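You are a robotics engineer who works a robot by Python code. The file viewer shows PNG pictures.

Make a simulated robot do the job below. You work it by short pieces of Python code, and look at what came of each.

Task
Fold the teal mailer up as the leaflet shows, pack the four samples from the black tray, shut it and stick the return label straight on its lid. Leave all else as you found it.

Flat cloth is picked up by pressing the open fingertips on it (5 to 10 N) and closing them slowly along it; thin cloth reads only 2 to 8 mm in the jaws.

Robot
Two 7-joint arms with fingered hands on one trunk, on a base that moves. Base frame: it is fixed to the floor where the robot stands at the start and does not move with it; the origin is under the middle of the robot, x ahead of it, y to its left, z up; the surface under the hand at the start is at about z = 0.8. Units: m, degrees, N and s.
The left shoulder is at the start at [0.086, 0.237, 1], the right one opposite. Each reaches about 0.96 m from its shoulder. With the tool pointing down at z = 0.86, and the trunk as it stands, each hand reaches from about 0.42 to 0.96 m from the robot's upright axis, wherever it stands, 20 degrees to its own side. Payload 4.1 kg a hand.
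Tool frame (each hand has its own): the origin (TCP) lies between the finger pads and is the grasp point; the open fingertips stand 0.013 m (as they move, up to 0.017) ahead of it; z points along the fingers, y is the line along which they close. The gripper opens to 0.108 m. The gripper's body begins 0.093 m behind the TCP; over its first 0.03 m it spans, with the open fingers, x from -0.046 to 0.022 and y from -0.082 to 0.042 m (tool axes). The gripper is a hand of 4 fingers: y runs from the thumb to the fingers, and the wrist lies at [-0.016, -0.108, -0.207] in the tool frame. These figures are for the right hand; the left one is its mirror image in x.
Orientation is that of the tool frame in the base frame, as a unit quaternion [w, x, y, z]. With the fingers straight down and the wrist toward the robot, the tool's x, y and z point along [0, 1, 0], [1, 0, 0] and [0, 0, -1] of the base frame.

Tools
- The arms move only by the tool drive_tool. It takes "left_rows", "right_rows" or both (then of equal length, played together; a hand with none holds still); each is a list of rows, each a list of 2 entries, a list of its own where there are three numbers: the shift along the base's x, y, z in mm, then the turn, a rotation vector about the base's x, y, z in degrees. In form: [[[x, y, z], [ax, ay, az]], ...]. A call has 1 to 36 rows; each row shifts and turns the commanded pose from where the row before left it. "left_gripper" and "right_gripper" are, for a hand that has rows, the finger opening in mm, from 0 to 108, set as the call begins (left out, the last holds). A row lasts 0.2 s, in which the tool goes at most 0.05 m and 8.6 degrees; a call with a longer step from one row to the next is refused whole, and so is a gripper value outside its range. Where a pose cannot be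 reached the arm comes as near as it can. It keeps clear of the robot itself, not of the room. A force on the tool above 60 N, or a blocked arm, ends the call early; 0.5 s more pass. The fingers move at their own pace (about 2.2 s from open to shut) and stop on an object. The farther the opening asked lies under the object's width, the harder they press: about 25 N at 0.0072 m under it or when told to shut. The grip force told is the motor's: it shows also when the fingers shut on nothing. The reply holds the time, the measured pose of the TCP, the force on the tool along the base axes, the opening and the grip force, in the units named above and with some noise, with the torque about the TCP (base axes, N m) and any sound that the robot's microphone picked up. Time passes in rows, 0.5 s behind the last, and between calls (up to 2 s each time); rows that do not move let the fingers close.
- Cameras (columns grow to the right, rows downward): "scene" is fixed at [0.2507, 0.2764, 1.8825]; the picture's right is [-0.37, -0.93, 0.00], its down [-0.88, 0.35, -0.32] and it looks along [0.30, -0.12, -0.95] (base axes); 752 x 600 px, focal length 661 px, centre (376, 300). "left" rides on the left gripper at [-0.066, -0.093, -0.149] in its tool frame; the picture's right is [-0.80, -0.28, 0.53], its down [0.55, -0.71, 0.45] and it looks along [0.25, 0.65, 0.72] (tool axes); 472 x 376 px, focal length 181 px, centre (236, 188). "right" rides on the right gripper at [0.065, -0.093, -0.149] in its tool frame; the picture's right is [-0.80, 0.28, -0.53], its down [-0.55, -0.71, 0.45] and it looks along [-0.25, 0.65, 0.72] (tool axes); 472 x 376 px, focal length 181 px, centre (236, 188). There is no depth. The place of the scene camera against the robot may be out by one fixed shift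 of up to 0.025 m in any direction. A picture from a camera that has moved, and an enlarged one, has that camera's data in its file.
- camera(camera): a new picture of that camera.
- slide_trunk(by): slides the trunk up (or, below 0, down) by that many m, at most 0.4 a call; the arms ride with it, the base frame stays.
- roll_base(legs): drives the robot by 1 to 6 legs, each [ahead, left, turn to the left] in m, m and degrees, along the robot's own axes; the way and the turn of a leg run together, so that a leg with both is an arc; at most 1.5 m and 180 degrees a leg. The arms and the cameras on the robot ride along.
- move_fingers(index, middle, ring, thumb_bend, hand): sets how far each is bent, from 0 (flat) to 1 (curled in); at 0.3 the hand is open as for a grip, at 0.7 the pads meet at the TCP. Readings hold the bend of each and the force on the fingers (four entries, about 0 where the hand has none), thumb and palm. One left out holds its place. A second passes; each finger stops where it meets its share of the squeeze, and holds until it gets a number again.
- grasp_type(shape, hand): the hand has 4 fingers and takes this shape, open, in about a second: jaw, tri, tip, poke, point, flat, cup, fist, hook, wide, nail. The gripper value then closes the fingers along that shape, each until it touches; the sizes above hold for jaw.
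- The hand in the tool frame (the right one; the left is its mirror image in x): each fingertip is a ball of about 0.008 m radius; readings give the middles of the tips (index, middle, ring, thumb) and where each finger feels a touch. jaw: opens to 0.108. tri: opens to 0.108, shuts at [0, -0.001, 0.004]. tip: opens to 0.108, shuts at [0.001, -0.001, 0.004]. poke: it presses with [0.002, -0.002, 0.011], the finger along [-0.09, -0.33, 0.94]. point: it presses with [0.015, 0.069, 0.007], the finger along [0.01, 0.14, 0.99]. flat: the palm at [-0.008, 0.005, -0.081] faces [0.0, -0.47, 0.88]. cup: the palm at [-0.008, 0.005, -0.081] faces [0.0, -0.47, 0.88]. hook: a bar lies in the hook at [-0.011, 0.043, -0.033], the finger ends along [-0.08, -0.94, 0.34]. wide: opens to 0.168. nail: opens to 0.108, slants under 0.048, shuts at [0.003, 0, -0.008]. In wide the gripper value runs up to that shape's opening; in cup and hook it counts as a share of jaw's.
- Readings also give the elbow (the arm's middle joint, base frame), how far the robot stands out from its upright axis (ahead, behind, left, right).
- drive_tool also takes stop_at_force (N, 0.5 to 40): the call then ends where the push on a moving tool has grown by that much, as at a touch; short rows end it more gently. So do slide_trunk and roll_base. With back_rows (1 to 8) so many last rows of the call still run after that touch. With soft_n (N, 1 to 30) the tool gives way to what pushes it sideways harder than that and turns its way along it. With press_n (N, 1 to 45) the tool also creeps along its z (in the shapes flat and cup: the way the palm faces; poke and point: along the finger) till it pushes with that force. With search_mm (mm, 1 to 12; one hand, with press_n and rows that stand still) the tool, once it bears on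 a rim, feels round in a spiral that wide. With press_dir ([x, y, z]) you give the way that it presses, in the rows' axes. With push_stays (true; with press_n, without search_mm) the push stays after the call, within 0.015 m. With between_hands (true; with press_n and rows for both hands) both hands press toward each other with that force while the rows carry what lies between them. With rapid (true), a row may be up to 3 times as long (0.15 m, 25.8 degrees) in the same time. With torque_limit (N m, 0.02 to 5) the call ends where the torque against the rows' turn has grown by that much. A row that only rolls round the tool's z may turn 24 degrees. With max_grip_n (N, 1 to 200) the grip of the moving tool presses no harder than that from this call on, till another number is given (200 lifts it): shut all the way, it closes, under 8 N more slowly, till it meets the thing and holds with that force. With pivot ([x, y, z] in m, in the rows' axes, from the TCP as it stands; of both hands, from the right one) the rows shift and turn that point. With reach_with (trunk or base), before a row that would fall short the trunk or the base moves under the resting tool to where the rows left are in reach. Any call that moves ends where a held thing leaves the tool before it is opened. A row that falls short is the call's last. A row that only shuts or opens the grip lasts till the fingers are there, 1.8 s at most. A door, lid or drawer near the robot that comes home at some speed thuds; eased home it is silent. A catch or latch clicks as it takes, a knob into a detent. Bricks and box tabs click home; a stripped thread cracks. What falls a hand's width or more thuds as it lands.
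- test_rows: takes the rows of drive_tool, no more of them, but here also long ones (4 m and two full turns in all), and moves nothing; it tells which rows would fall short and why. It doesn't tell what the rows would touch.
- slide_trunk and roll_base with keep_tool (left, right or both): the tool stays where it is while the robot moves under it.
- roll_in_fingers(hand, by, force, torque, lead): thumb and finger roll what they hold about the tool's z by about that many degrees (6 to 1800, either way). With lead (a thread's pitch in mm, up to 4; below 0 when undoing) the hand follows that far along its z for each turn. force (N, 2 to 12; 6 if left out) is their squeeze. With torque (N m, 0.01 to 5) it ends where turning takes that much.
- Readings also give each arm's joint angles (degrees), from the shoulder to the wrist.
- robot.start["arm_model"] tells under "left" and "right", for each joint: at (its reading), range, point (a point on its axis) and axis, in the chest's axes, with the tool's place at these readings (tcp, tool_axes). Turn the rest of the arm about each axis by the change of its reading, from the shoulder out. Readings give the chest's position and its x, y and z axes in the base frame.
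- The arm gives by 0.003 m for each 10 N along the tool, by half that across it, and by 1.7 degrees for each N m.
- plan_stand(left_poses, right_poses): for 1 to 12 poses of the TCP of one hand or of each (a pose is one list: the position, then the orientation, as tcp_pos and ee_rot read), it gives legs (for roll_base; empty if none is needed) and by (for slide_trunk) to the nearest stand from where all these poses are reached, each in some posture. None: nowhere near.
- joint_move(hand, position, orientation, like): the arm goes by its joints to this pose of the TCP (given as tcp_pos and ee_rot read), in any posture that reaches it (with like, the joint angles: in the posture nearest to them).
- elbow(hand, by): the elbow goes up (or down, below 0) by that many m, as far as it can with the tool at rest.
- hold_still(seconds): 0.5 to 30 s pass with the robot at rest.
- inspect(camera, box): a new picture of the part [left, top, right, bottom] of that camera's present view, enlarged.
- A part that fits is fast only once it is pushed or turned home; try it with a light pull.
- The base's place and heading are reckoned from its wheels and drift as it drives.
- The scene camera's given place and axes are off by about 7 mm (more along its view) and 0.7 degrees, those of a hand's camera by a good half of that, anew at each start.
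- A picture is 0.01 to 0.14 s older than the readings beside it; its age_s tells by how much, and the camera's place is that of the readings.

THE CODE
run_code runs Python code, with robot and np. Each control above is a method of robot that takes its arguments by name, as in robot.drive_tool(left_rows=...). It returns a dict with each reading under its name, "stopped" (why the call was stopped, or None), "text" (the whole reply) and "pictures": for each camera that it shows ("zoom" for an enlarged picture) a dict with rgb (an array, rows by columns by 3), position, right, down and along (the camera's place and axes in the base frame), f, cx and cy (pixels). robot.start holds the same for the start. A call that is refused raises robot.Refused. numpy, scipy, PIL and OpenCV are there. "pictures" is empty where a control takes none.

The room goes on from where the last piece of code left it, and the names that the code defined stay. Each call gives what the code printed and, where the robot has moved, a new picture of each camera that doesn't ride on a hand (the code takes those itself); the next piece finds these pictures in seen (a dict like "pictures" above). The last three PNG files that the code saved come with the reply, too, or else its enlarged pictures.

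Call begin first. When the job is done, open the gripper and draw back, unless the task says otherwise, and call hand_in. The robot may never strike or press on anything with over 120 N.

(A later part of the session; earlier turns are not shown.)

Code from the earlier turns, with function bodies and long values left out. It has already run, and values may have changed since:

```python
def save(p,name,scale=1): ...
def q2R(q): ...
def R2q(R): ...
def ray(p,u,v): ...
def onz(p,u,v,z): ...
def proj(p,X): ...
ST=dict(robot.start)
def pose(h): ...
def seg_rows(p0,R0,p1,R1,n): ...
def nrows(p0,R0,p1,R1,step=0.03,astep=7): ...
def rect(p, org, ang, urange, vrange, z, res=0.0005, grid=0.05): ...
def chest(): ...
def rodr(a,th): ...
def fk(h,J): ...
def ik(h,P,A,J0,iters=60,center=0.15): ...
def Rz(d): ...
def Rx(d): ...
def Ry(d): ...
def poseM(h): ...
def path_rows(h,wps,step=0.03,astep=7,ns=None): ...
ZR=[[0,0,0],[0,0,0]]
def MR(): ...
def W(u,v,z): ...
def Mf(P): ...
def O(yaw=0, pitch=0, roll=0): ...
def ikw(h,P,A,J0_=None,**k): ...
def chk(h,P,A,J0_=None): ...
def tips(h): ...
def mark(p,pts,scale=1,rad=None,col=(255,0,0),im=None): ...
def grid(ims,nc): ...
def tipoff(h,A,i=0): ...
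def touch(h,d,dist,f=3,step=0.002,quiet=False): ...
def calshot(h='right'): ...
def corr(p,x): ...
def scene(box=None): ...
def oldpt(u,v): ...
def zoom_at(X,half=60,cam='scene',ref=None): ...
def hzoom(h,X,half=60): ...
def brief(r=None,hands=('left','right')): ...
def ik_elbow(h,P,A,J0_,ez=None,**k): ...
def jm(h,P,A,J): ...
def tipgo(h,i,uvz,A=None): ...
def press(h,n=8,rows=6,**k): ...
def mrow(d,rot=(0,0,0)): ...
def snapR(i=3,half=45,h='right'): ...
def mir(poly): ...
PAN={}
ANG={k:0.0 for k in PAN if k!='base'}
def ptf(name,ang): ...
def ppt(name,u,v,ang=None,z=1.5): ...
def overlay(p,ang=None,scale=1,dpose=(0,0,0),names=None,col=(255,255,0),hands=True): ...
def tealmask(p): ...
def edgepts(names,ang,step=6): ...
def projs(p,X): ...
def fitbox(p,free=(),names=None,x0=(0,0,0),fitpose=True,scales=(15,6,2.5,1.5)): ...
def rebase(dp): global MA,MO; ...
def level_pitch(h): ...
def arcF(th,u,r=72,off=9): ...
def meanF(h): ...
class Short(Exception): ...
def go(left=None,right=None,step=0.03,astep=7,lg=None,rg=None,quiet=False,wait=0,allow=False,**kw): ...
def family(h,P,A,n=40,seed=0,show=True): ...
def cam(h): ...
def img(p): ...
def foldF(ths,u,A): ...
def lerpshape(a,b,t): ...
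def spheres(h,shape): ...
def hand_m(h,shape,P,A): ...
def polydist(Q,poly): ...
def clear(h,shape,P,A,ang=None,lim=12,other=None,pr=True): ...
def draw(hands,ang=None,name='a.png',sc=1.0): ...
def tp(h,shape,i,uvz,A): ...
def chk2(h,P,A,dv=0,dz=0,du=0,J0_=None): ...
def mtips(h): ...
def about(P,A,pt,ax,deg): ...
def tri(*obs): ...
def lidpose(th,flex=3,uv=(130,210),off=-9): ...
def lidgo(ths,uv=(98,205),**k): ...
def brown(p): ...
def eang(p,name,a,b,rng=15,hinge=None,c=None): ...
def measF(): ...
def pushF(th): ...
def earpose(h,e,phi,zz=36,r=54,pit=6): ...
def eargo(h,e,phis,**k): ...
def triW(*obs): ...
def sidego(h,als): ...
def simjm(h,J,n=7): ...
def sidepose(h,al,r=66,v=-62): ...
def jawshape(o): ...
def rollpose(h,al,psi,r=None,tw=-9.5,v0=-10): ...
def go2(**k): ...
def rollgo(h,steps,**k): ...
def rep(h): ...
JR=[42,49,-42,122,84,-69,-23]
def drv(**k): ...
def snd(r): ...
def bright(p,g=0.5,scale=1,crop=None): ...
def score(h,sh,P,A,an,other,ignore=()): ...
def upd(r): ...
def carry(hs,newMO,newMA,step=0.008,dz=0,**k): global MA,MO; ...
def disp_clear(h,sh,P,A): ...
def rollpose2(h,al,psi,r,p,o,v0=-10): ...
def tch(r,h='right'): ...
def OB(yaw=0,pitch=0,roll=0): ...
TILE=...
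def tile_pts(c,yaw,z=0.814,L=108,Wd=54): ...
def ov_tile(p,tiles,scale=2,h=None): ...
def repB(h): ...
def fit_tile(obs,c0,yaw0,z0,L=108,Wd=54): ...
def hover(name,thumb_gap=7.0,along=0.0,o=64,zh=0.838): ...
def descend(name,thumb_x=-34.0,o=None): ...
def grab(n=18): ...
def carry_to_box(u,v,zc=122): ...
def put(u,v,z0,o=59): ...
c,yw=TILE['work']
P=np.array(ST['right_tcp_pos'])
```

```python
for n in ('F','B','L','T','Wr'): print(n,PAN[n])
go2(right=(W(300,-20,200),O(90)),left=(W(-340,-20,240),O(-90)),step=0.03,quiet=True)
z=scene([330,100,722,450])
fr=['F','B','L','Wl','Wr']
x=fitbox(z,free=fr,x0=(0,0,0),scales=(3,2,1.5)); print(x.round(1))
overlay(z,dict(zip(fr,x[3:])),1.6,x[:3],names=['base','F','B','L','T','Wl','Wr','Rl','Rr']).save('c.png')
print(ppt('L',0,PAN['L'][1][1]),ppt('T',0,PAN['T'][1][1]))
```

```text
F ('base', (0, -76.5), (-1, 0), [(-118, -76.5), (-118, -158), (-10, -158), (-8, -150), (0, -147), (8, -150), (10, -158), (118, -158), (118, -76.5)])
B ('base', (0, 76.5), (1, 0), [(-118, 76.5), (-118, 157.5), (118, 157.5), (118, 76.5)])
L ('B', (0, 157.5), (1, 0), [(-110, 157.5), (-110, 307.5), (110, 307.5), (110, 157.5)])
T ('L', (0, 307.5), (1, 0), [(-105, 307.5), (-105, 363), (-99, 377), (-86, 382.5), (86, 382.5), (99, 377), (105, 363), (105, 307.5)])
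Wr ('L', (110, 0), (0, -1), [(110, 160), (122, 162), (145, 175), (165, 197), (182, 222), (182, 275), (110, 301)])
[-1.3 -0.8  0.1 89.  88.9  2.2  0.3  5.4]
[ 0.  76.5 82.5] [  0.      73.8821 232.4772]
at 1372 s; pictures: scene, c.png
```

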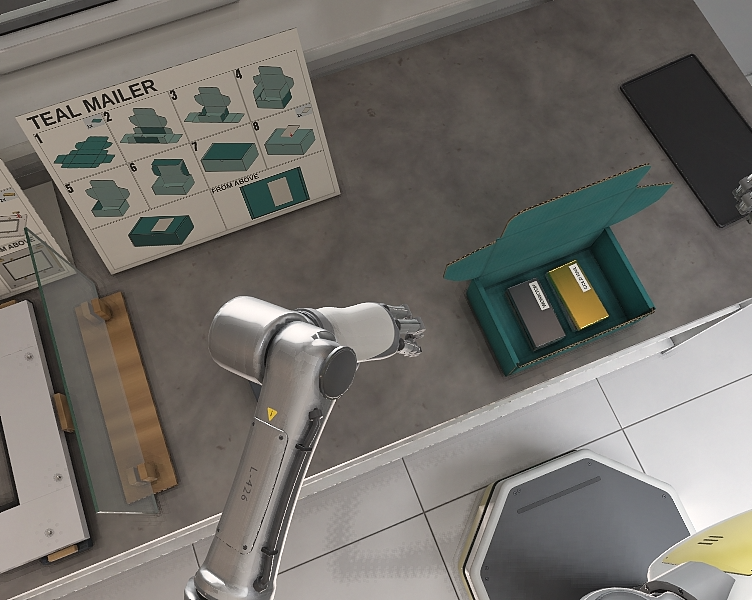

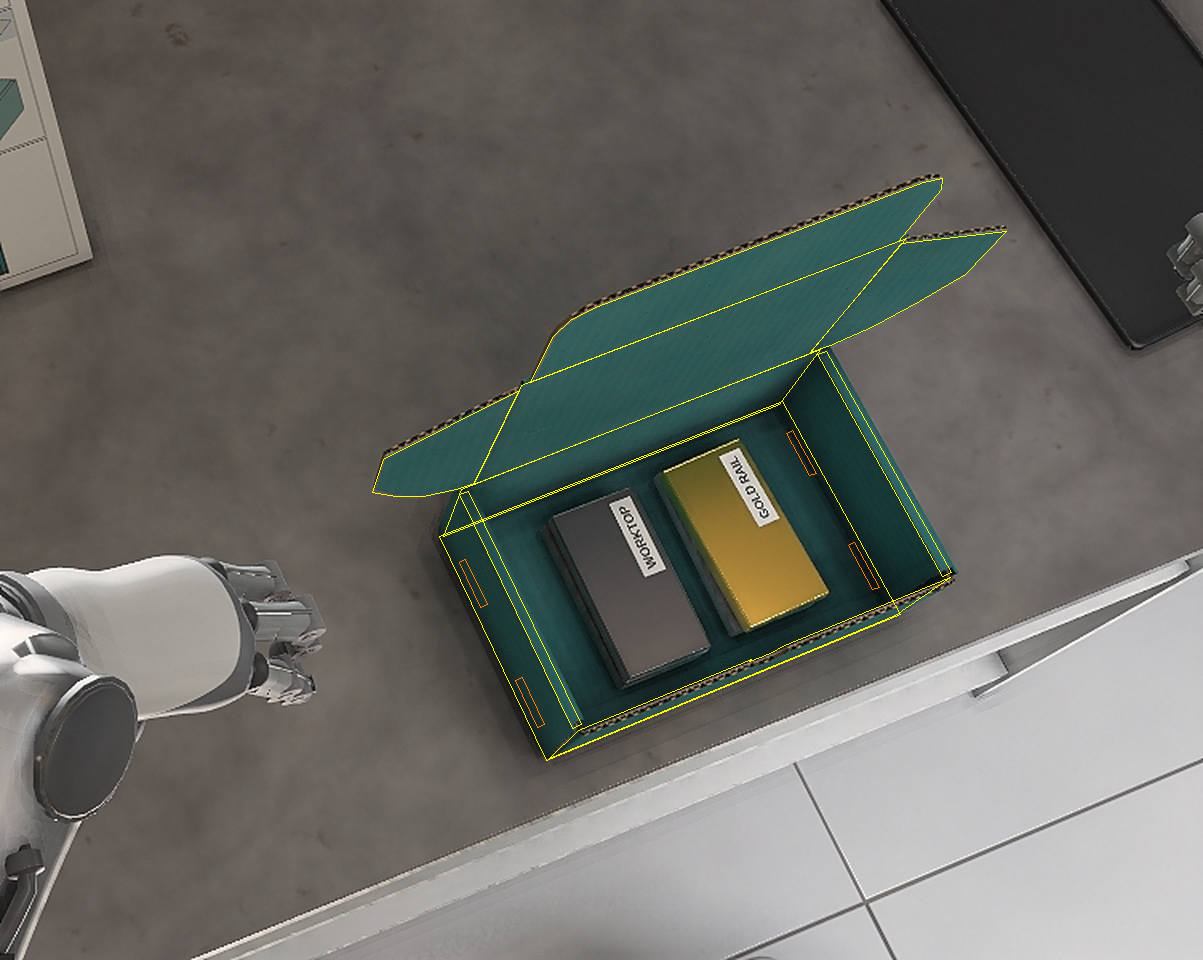

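```python
rebase((-0.6,-0.5,0.05)); ANG.update(F=89,B=89,L=2.2,Wl=0.3,Wr=5.4,T=0)
def flappose(L,T,pit,r=60,u=0):
    an={**ANG,'L':L,'T':T}; X=ppt('T',u,307.5+r,an); return (W(*X),O(0,pit,0)),an
FP=[(2,0,15),(-2,20,32),(-9,40,42),(-19,60,48),(-27,80,50),(-32,100,52)]
def wingpose(h,th,L=0,r=50,hh=92,pit=45,yaw=None,sh='point'):
    s=1 if h=='right' else -1; n='Wr' if s>0 else 'Wl'; an={**ANG,'L':L,n:th}
    X=ppt(n,s*(110+r),157.5+hh,an,z=-7.5)
    yaw=np.interp(th,[0,60,90,130],[105,98,85,62]) if yaw is None else yaw
    return tp(h,sh,0,X,O(s*yaw,pit,0)),an
for dx,dz in [(-0.11,0.0),(-0.11,0.1),(-0.15,0.1)]:
    dd=np.array([dx,0,dz]); print('base',dx,dz)
    J=JR
    for a in FP[::2]+FP[-1:]:
        T,an=flappose(*a); print(a,end=' '); J=chk('right',T[0]-dd,T[1],J)
    J=JR
    for th in (-5,60,125):
        T,an=wingpose('right',th); print('wing',th,end=' '); J=chk('right',T[0]-dd,T[1],J)
for a in FP:
    T,an=flappose(*a); clear('right',jawshape(3),*T,an,lim=10)
for th in (-5,30,60,90,110,128):
    T,an=wingpose('right',th); an['T']=68; print(th,Mf(T[0]).round(),end=' '); clear('right','point',*T,an,lim=12)
```

```text
frame [ 0.4478 -0.1153  0.    ] 0.25
base -0.11 0.0
(2, 0, 15) right J [101  40 -85 110  51 -80  98] err 0.0000 margin 34 elbow [ 0.38 -0.46  1.28] wrist [ 17.  21. 464.]
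(-9, 40, 42) right J [ 71  30 -68 114  -1 -95  85] err 0.0000 margin 20 elbow [ 0.39 -0.46  1.07] wrist [ 17. -40. 361.]
(-27, 80, 50) right J [ 48  12 -47 103 -30 -77  61] err 0.0000 margin 35 elbow [ 0.32 -0.39  0.91] wrist [ 17. -21. 298.]
(-32, 100, 52) right J [ 45  10 -46 101 -35 -72  62] err 0.0000 margin 33 elbow [ 0.3  -0.38  0.89] wrist [ 17. -20. 270.]
wing -5 right J [  67   24   13   26   91 -115  -87] err 0.0328 margin 0 elbow [ 0.38 -0.46  1.06] wrist [423. 265. 202.]
wing 60 right J [ 51  33 -10  58 120 -96 -74] err 0.0000 margin 19 elbow [ 0.33 -0.53  0.98] wrist [412. 220. 192.]
wing 125 right J [ 25  33 -10 109  91 -53 -38] err 0.0000 margin 35 elbow [ 0.2  -0.56  0.87] wrist [352.  54. 192.]
base -0.11 0.1
(2, 0, 15) right J [ 86  36 -82 110  36 -84  98] err 0.0000 margin 31 elbow [ 0.4  -0.47  1.17] wrist [ 17.  21. 364.]
(-9, 40, 42) right J [ 45  14 -52 106 -26 -82  64] err 0.0000 margin 33 elbow [ 0.3  -0.4   0.89] wrist [ 17. -40. 261.]
(-27, 80, 50) right J [ 39  11 -50  96 -40 -67  69] err 0.0000 margin 34 elbow [ 0.27 -0.39  0.86] wrist [ 17. -21. 198.]
(-32, 100, 52) right J [ 37  11 -51  93 -45 -64  74] err 0.0000 margin 34 elbow [ 0.26 -0.4   0.85] wrist [ 17. -20. 170.]
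wing -5 right J [  60   23   10   28   91 -113  -94] err 0.0597 margin 2 elbow [ 0.37 -0.46  1.01] wrist [424. 240. 119.]
wing 60 right J [  52   27  -11   40  114 -100  -90] err 0.0000 margin 15 elbow [ 0.34 -0.49  0.97] wrist [412. 220.  92.]
wing 125 right J [ 20  26  -8 100  92 -56 -54] err 0.0000 margin 44 elbow [ 0.17 -0.53  0.83] wrist [352.  54.  92.]
base -0.15 0.1
(2, 0, 15) right J [ 83  33 -78 102  34 -81  90] err 0.0000 margin 34 elbow [ 0.4  -0.45  1.15] wrist [ 17.  61. 364.]
(-9, 40, 42) right J [ 50  17 -54  99 -21 -79  70] err 0.0000 margin 36 elbow [ 0.33 -0.41  0.92] wrist [ 17.   0. 261.]
(-27, 80, 50) right J [ 44  12 -51  89 -38 -64  74] err 0.0000 margin 35 elbow [ 0.3  -0.4   0.88] wrist [ 17.  19. 198.]
(-32, 100, 52) right J [ 42  12 -51  86 -43 -61  78] err 0.0000 margin 35 elbow [ 0.29 -0.4   0.87] wrist [ 17.  20. 170.]
wing -5 right J [  62   23    9   26   90 -111  -95] err 0.0905 margin 4 elbow [ 0.37 -0.46  1.02] wrist [425. 245. 132.]
wing 60 right J [  60   21   10   26   91 -107  -95] err 0.0214 margin 8 elbow [ 0.37 -0.45  1.01] wrist [413. 237. 102.]
wing 125 right J [ 26  23  -6  91  92 -59 -57] err 0.0000 margin 46 elbow [ 0.21 -0.5   0.84] wrist [353.  94.  92.]
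right {'T:itip': 1, 'T:r': 3, 'T:m': 5, 'T:mtip': 1, 'T:ttip': 0, 'T:t': 4, 'T:i': 2, 'T:rtip': 0}
right {'T:itip': 1, 'T:r': 3, 'T:m': 5, 'T:mtip': 1, 'T:ttip': 0, 'T:t': 4, 'T:i': 2, 'T:rtip': 0}
right {'T:itip': 1, 'T:r': 4, 'T:m': 5, 'T:mtip': 1, 'T:ttip': 1, 'T:t': 4, 'T:i': 2, 'T:rtip': 0}
right {'T:itip': 1, 'T:r': 4, 'T:m': 5, 'T:mtip': 1, 'T:ttip': 1, 'T:t': 4, 'T:i': 3, 'T:rtip': 0}
right {'T:itip': 0, 'T:r': 5, 'T:m': 5, 'T:mtip': 0, 'T:ttip': 2, 'T:t': 4, 'T:i': 3, 'T:rtip': 0}
right {'T:itip': -1, 'T:r': 5, 'T:m': 4, 'T:mtip': -1, 'T:ttip': 2, 'T:t': 3, 'T:i': 2, 'T:rtip': 0}
-5 [202. 120. 124.] right {'Wr:itip': 0, 'Wr:i': 1}
30 [203.  87. 125.] right {'Wr:itip': 0, 'Wr:i': 2}
60 [189.  62. 125.] right {'Wr:itip': 0, 'Wr:i': 3}
90 [169.  40. 125.] right {'Wr:itip': 0, 'Wr:i': 4}
110 [152.  30. 125.] right {'Wr:itip': 0, 'Wr:i': 4}
128 [137.  26. 125.] right {'Wr:itip': 0, 'Wr:i': 4}
at 1372 s; pictures: none, as the robot has not moved
```

```python
r=upd(robot.roll_base(legs=[[-0.07,0,0]])); print(ST['robot x, y, heading'])
T0,an=flappose(2,0,15)
X=Mf(T0[0]); A=T0[1]
go2(right=[(W(240,-10,300),O(60,5,0)),(W(120,30,345),O(25,12,0)),(W(0,X[1]-8,X[2]+48),A)],rg=40,step=0.03,wait=1,max_grip_n=25)
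go2(right=[(W(0,X[1],X[2]+8),A)],step=0.01,wait=1,stop_at_force=4); print(mtips('right').tolist())
save(hzoom('right',T0[0],90),'a.png',1.6)
z=zoom_at(T0[0],70); overlay(z,{},1.2,names=['T','L']).save('b.png')
```

```text
[-0.1305, -0.1266, -1.0]
R tcp [  0.1  63.1 342.6] F [-1.1 -0.9 -0.3] op 0.0387 g 0.2 ff [0.0, 0.1, 0.0, 0.0, 0.1, 0.0] J [93, 38, -65, 117, 50, -99, 91] el [ 0.32 -0.46  1.23]
R tcp [  0.6  74.8 300.3] F [ 0.4  0.3 -0.7] op 0.0387 g 0.1 ff [0.1, 0.0, 0.0, 0.1, 0.0, 0.0] J [90, 38, -68, 116, 45, -96, 92] el [ 0.33 -0.47  1.2 ]
[[-6.8, 102.4, 301.7], [10.4, 101.9, 303.6], [28.1, 101.9, 307.8], [1.9, 47.8, 289.6]]
at 1380 s; pictures: scene, a.png, b.png
```

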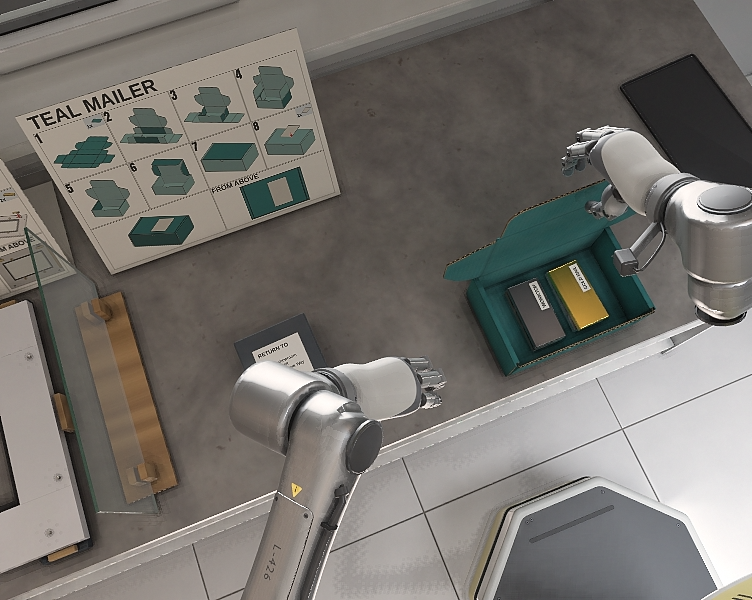

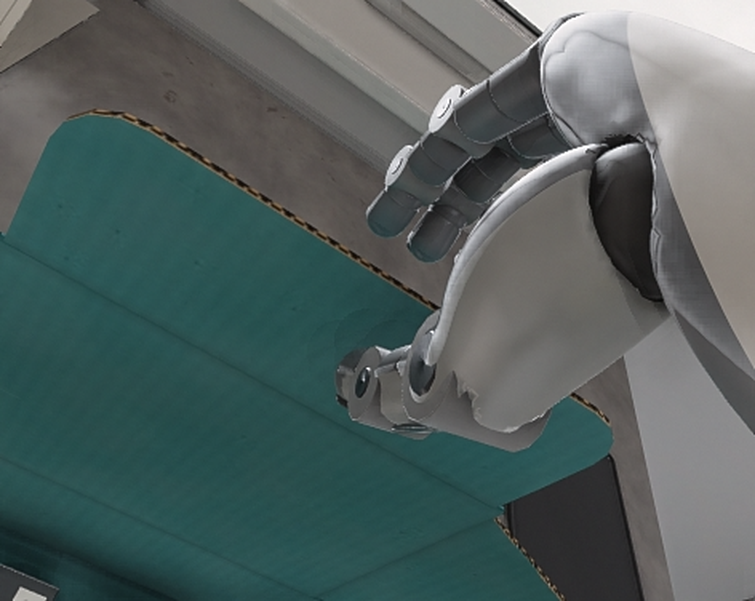

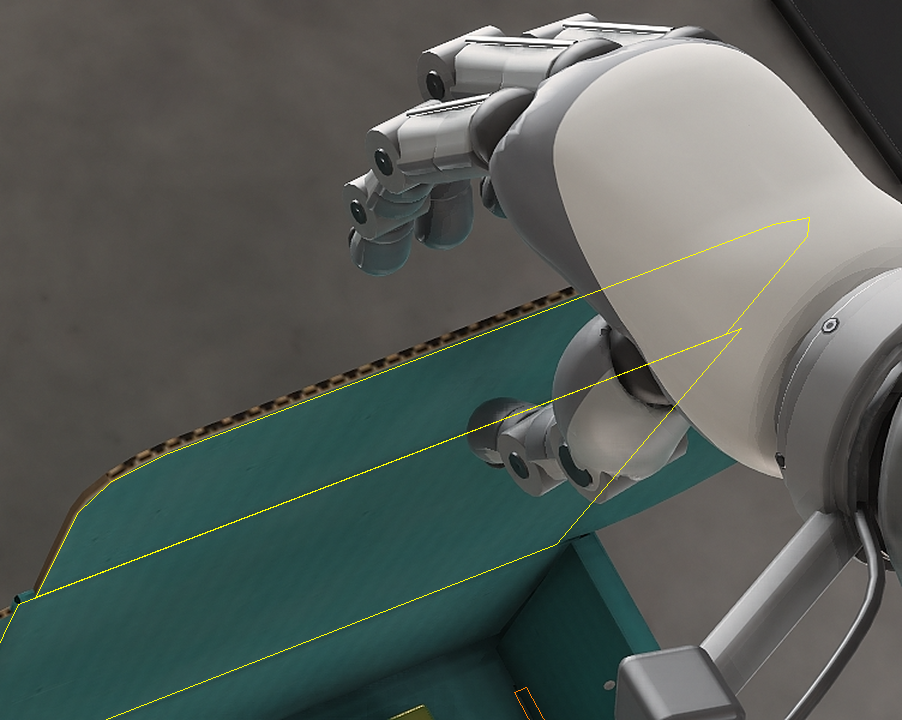

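```python
T0,an=flappose(2,0,15,r=57)
go2(right=T0,step=0.006,quiet=True)
r=drv(right_rows=[ZR]*7,right_gripper=0,max_grip_n=25); rep('right')
ims=[]
for a in [(1,10,25),(-2,20,32),(-5,30,38),(-9,40,42)]:
    T,an=flappose(*a,r=57); go2(right=T,step=0.003,astep=2.5,wait=2,quiet=True,stop_at_force=20); print(a,end=' '); rep('right')
z=scene([400,100,752,400]); overlay(z,an,1.4,names=['T','L','F']).save('b.png')
save(hzoom('left',W(0,76,220),70),'a.png',1.6)
```

```text
o 0 tcp [  0.4  74.6 290.2] [ 10.3  79.3 288.3] [ -0.3  65.2 285.4] [ 0.9 -0.9  1.3] 25.3 [13.6, 3.6, 5.6, 0.0, 23.3, 0.0] []
(1, 10, 25) o 0 tcp [ -1.3  68.9 288.5] [  8.6  73.9 287.3] [ -2.1  60.5 282.2] [ 0.6 -0.7  1.8] 24.6 [14.8, 3.8, 6.7, 0.0, 26.0, 0.0] []
(-2, 20, 32) o 0 tcp [ -0.1  68.2 288.2] [  9.   74.3 288.8] [ -0.9  60.7 280.9] [-1.5 -2.1  3.4] 25.0 [15.2, 3.9, 7.9, 0.0, 27.5, 0.0] []
(-5, 30, 38) o 0 tcp [  1.1  69.4 285.9] [ 10.2  75.4 287.2] [  0.2  63.  279.5] [ 1.  -2.1 10.6] 24.8 [15.9, 4.2, 8.0, 0.1, 26.5, 0.0] []
(-9, 40, 42) o 0 tcp [  0.4  74.6 279.8] [ 10.8  80.8 280.1] [ -0.5  68.7 272.9] [ 3.3 -0.6 10.3] 25.1 [14.8, 4.8, 7.3, 0.0, 22.1, 0.1] []
at 1392 s; pictures: scene, b.png, a.png
```

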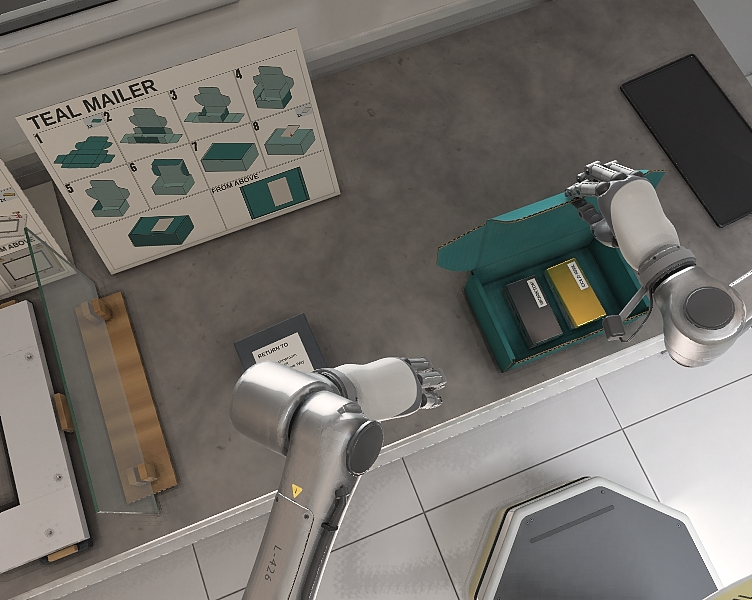

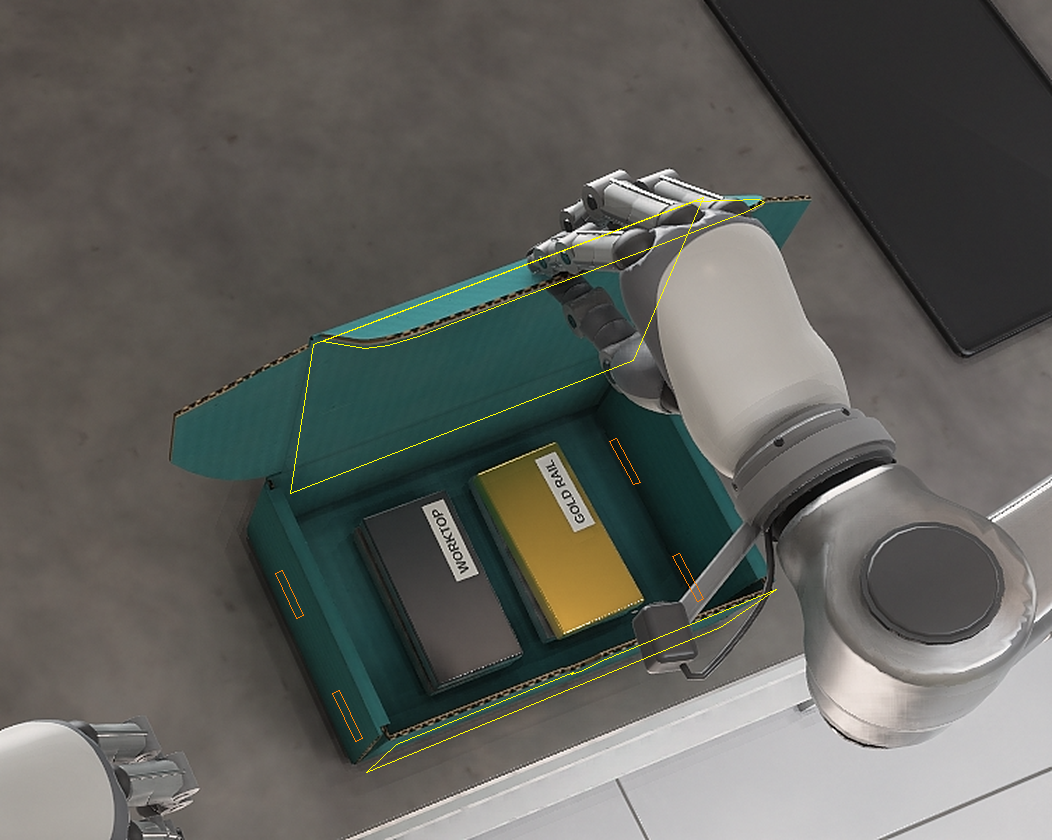

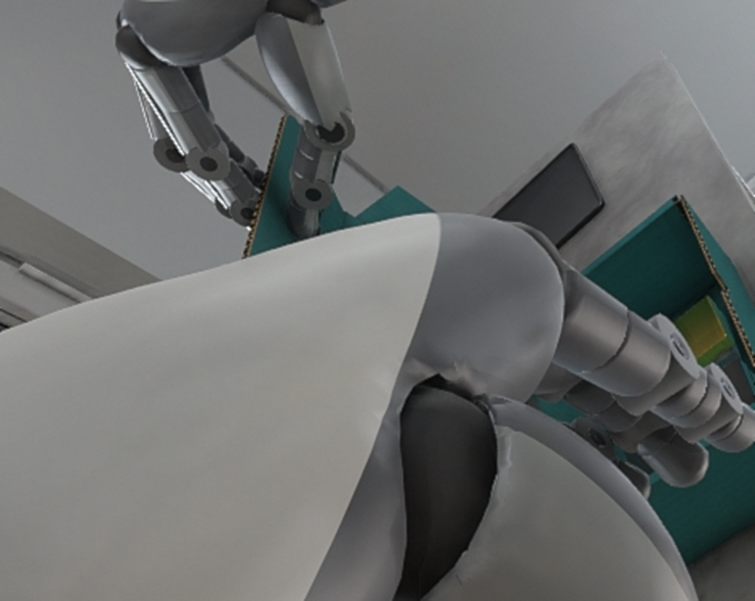

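```python
ANG.update(L=-9,T=40)
z=scene([330,100,722,450])
fr=['B','L','T']
x=fitbox(z,free=fr,x0=(-4,8,0),scales=(4,2.5,1.5)); print(x.round(1))
overlay(z,dict(zip(fr,x[3:])),1.6,x[:3],names=['base','F','B','L','T','Wl','Wr','Rl','Rr']).save('c.png')
save(hzoom('left',W(-120,-40,20),50),'a.png',1.6)
```

```text
[-3.2  5.4 -1.  84.6 -1.3 37.4]
at 1392 s; pictures: c.png, a.png
```

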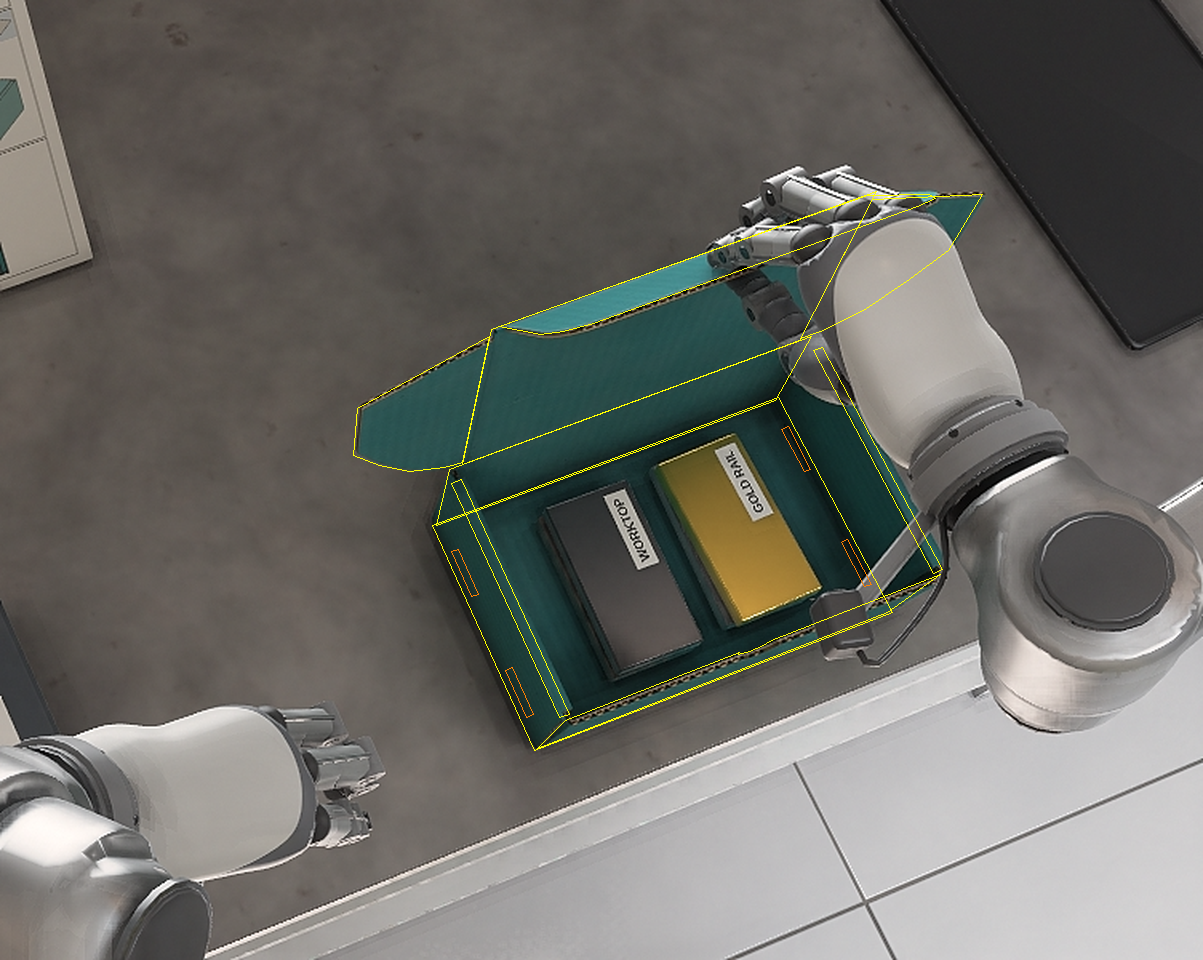

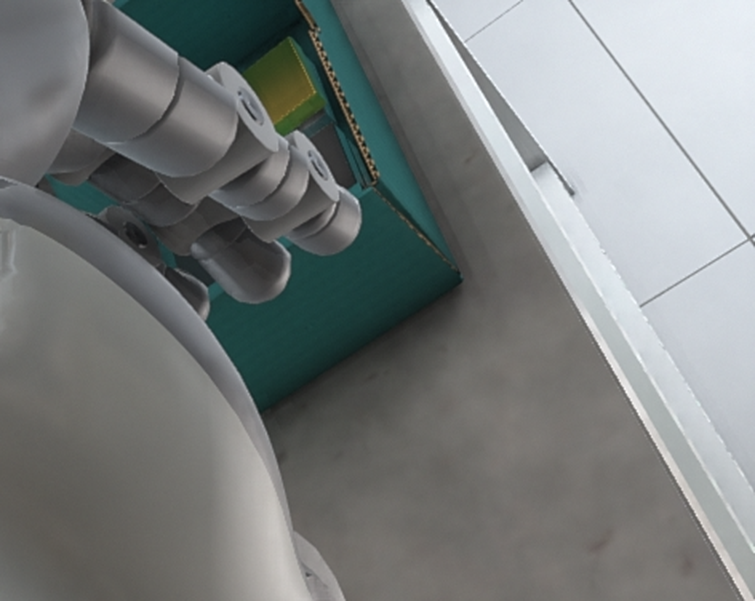

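```python
rebase((-3.6,5.8,-1.0)); ANG.update(B=85,L=-1.3,T=38)
print(Mf(ST['right_tcp_pos']).round(1),Mf(flappose(-1.3,38,42,r=57)[0][0]).round(1))
for a in [(-4,50,47),(-8,62,52),(-12,75,56),(-15,88,58),(-17,98,60)]:
    T,an=flappose(*a,r=57); go2(right=T,step=0.003,astep=2.5,wait=2,quiet=True,stop_at_force=15); print(a,end=' '); rep('right')
z=scene([400,100,752,400]); overlay(z,an,1.4,names=['T','L','F']).save('b.png')
save(hzoom('left',W(0,76,220),70),'a.png',1.6); brief()
```

```text
frame [ 0.4536 -0.1117  0.    ] -0.75
[  2.8  68.9 279.8] [  0.   70.1 279.8]
(-4, 50, 47) o 0 tcp [ -2.1  72.  271.6] [  8.3  78.1 272.5] [ -3.   66.7 264.3] [ 3.8 -1.8  8.3] 24.7 [14.2, 4.4, 5.2, 0.0, 19.7, 0.0] []
(-8, 62, 52) o 0 tcp [ -0.7  73.7 265.9] [  9.7  79.7 267.3] [ -1.6  69.1 258.1] [-0.9 -1.1  7.4] 25.2 [15.3, 5.0, 4.3, 0.0, 19.6, 0.0] []
(-12, 75, 56) o 1 tcp [ -0.4  78.9 256.3] [  9.6  82.5 258. ] [ -1.   74.5 247.1] [-3.2 -1.   6.7] 25.0 [16.1, 5.8, 2.6, 0.0, 19.2, 0.0] []
(-15, 88, 58) o 0 tcp [  1.3  81.9 244.1] [ 11.3  85.4 245.9] [  0.6  77.9 234.7] [-1.5 -0.8  6.5] 25.0 [18.2, 5.8, 1.1, 0.0, 18.9, 0.1] []
(-17, 98, 60) o 0 tcp [  0.7  83.  237.8] [ 10.6  86.7 240.8] [  0.1  79.3 228.3] [ 0.8 -0.4  8.9] 24.9 [20.5, 8.0, 0.9, 0.0, 20.5, 0.1] []
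L tcp [-334.8 -102.5  239. ] F [-0.   0.2 -0. ] op 0.1041 g 0.1 ff [0.0, 0.0, 0.1, 0.0, 0.1, 0.1] J [39, 90, -16, 117, 130, -81, -47] el [0.07 0.48 1.17]
R tcp [  0.7  83.  237.8] F [0.5 0.3 9. ] op 0.0004 g 24.9 ff [20.5, 8.0, 0.9, 0.0, 20.5, 0.1] J [82, 33, -97, 114, -18, -102, 111] el [ 0.33 -0.46  1.12]
at 1400 s; pictures: scene, b.png, a.png
```

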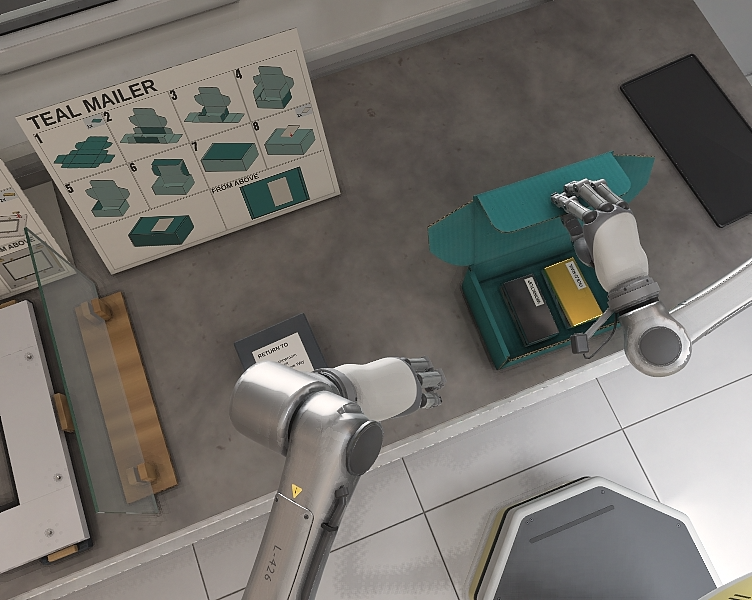

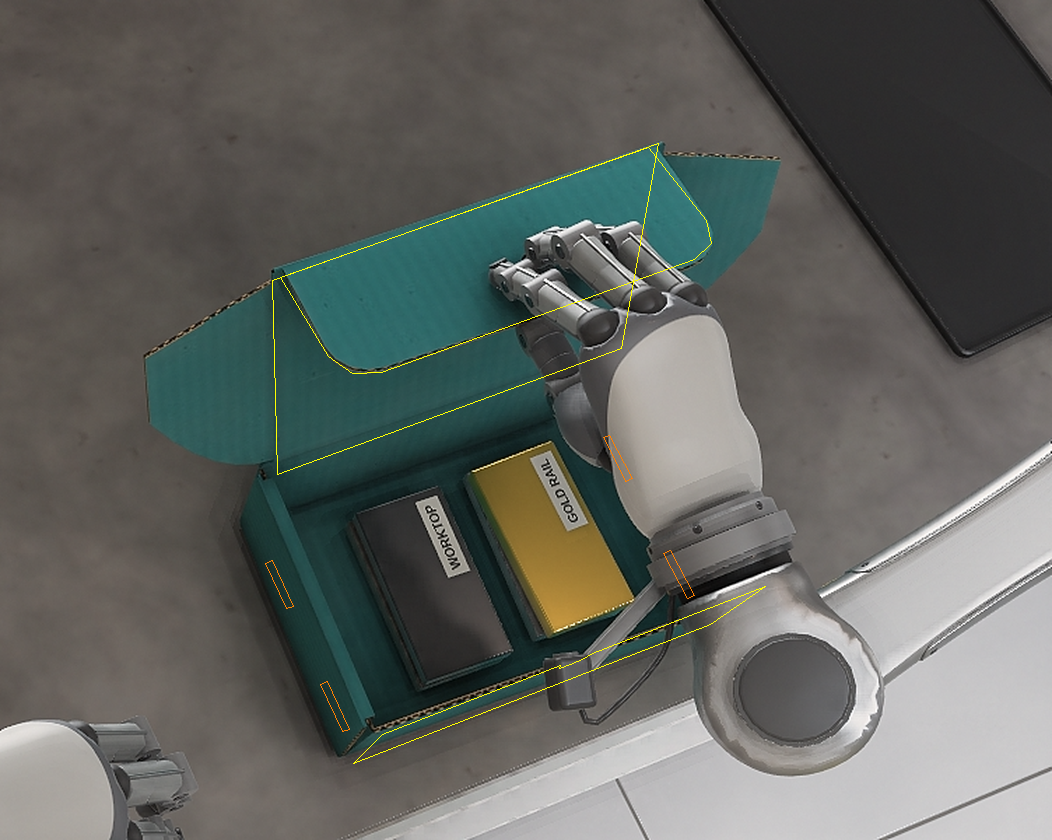

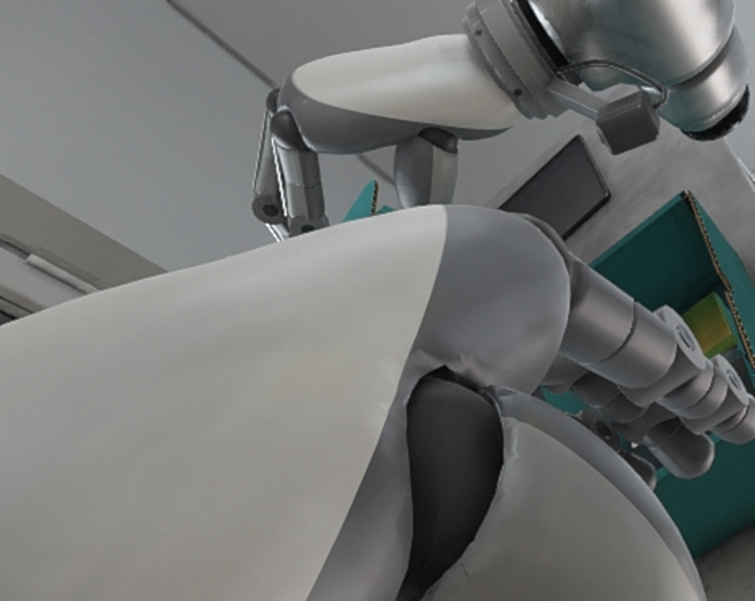

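```python
for a in [(-12,84,58),(-7,72,56)]:
    T,an=flappose(*a,r=57); go2(right=T,step=0.004,astep=2.5,wait=2,quiet=True); print(a,end=' '); rep('right')
r=drv(right_rows=[ZR]*5,right_gripper=44); rep('right')
P,A=np.array(ST['right_tcp_pos']),pose('right')[1].as_matrix()
go2(right=[(P-A[:,2]*0.05,A),(W(120,0,320),O(30,35,0)),(W(290,20,260),O(85,30,0))],step=0.025)
z=scene([330,100,722,450]); ANG.update(L=-4,T=68,B=86)
fr=['B','L','T','Wl','Wr']
x=fitbox(z,free=fr,x0=(0,0,0),scales=(5,2.5,1.5)); print(x.round(1))
overlay(z,dict(zip(fr,x[3:])),1.6,x[:3],names=['base','F','B','L','T','Wl','Wr','Rl','Rr']).save('c.png')
```

```text
(-12, 84, 58) o 0 tcp [  0.3  76.2 244.6] [ 10.   80.  247.1] [ -0.9  71.9 233.7] [ 2.6 -1.   4.9] 25.5 [19.4, 4.5, 1.1, 0.0, 20.8, 0.0] []
(-7, 72, 56) o 0 tcp [ -0.1  66.2 255.5] [ 10.8  70.  257.4] [ -1.   62.8 245.7] [1.3 0.2 2.5] 24.7 [16.3, 3.8, 1.5, 0.0, 19.6, 0.1] []
o 45 tcp [ -0.   66.4 255.6] [  8.6  86.6 277.6] [  2.8  52.  228.7] [0.7 0.2 0.3] 0.1 [0.0, 0.1, 0.0, 0.1, 0.0, 0.0] []
R tcp [291.   21.  258.8] F [-0.3 -0.5  0.3] op 0.045 g 0.0 ff [0.0, 0.0, 0.1, 0.1, 0.0, 0.1] J [103, 81, -125, 91, 12, 61, 67] el [ 0.15 -0.67  1.28]
[-3.5  3.7 -1.4 83.  -1.1 71.4  3.3  7.6]
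at 1410 s; pictures: scene, c.png
```

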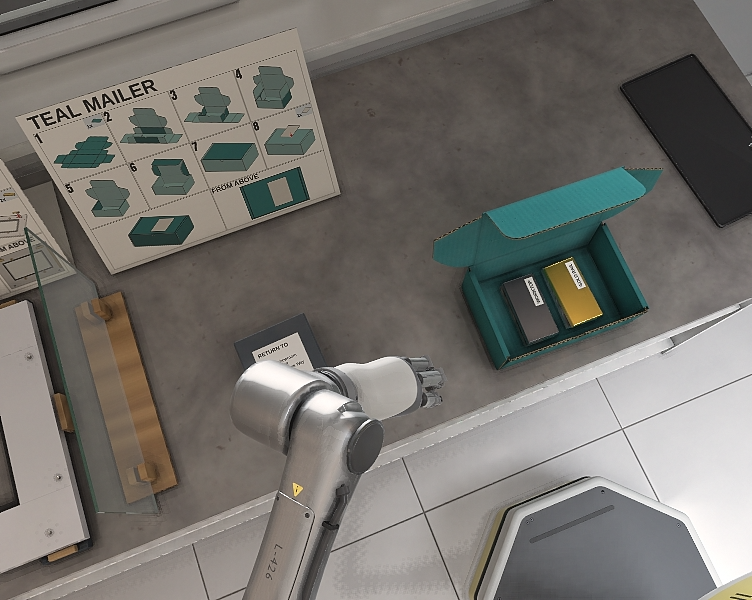

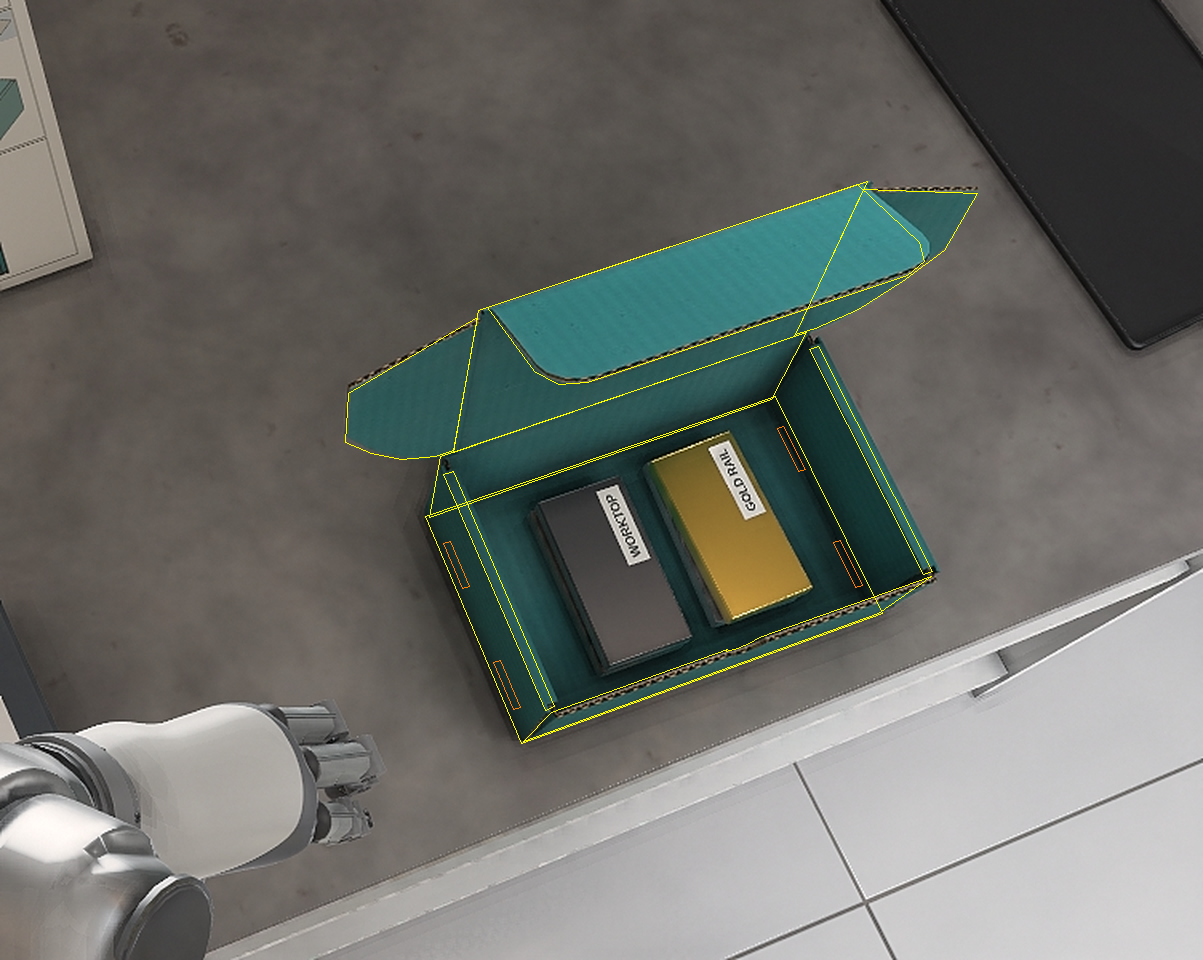

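```python
rebase((-3.5,3.7,-1.4)); ANG.update(B=83,L=-1.1,T=71.4,Wl=3.3,Wr=7.6)
P,A=W(330,-10,300),O(90,20,0)
go2(right=(P,A),step=0.03,quiet=True)
J,err,mg,pts=ikw('right',P,A,JR,center=0); print(J.round(),err,mg,pts[3]); simjm('right',J)
z=zoom_at(W(112,0,20),45); bright(z,0.6,1.4).save('a.png')
p=hzoom('right',W(-112,0,20),30); bright(p,0.6,2).save('b.png')
```

```text
frame [ 0.4573 -0.1082  0.    ] -2.15
[ 50.  70. -13.  97. 131. -87. -45.] 2.0393628010042623e-16 28.212883061670098 [ 0.1448 -0.6965  1.1115]
tcp [324. -16. 301.] el [ 0.11 -0.68  1.3 ]
tcp [276. 113. 398.] el [ 0.13 -0.68  1.28]
tcp [306. 206. 457.] el [ 0.15 -0.68  1.25]
tcp [355. 244. 430.] el [ 0.16 -0.68  1.22]
tcp [365. 214. 355.] el [ 0.16 -0.68  1.19]
tcp [339. 119. 302.] el [ 0.16 -0.69  1.15]
tcp [330. -10. 300.] el [ 0.14 -0.7   1.11]
at 1411 s; pictures: scene, a.png, b.png
```

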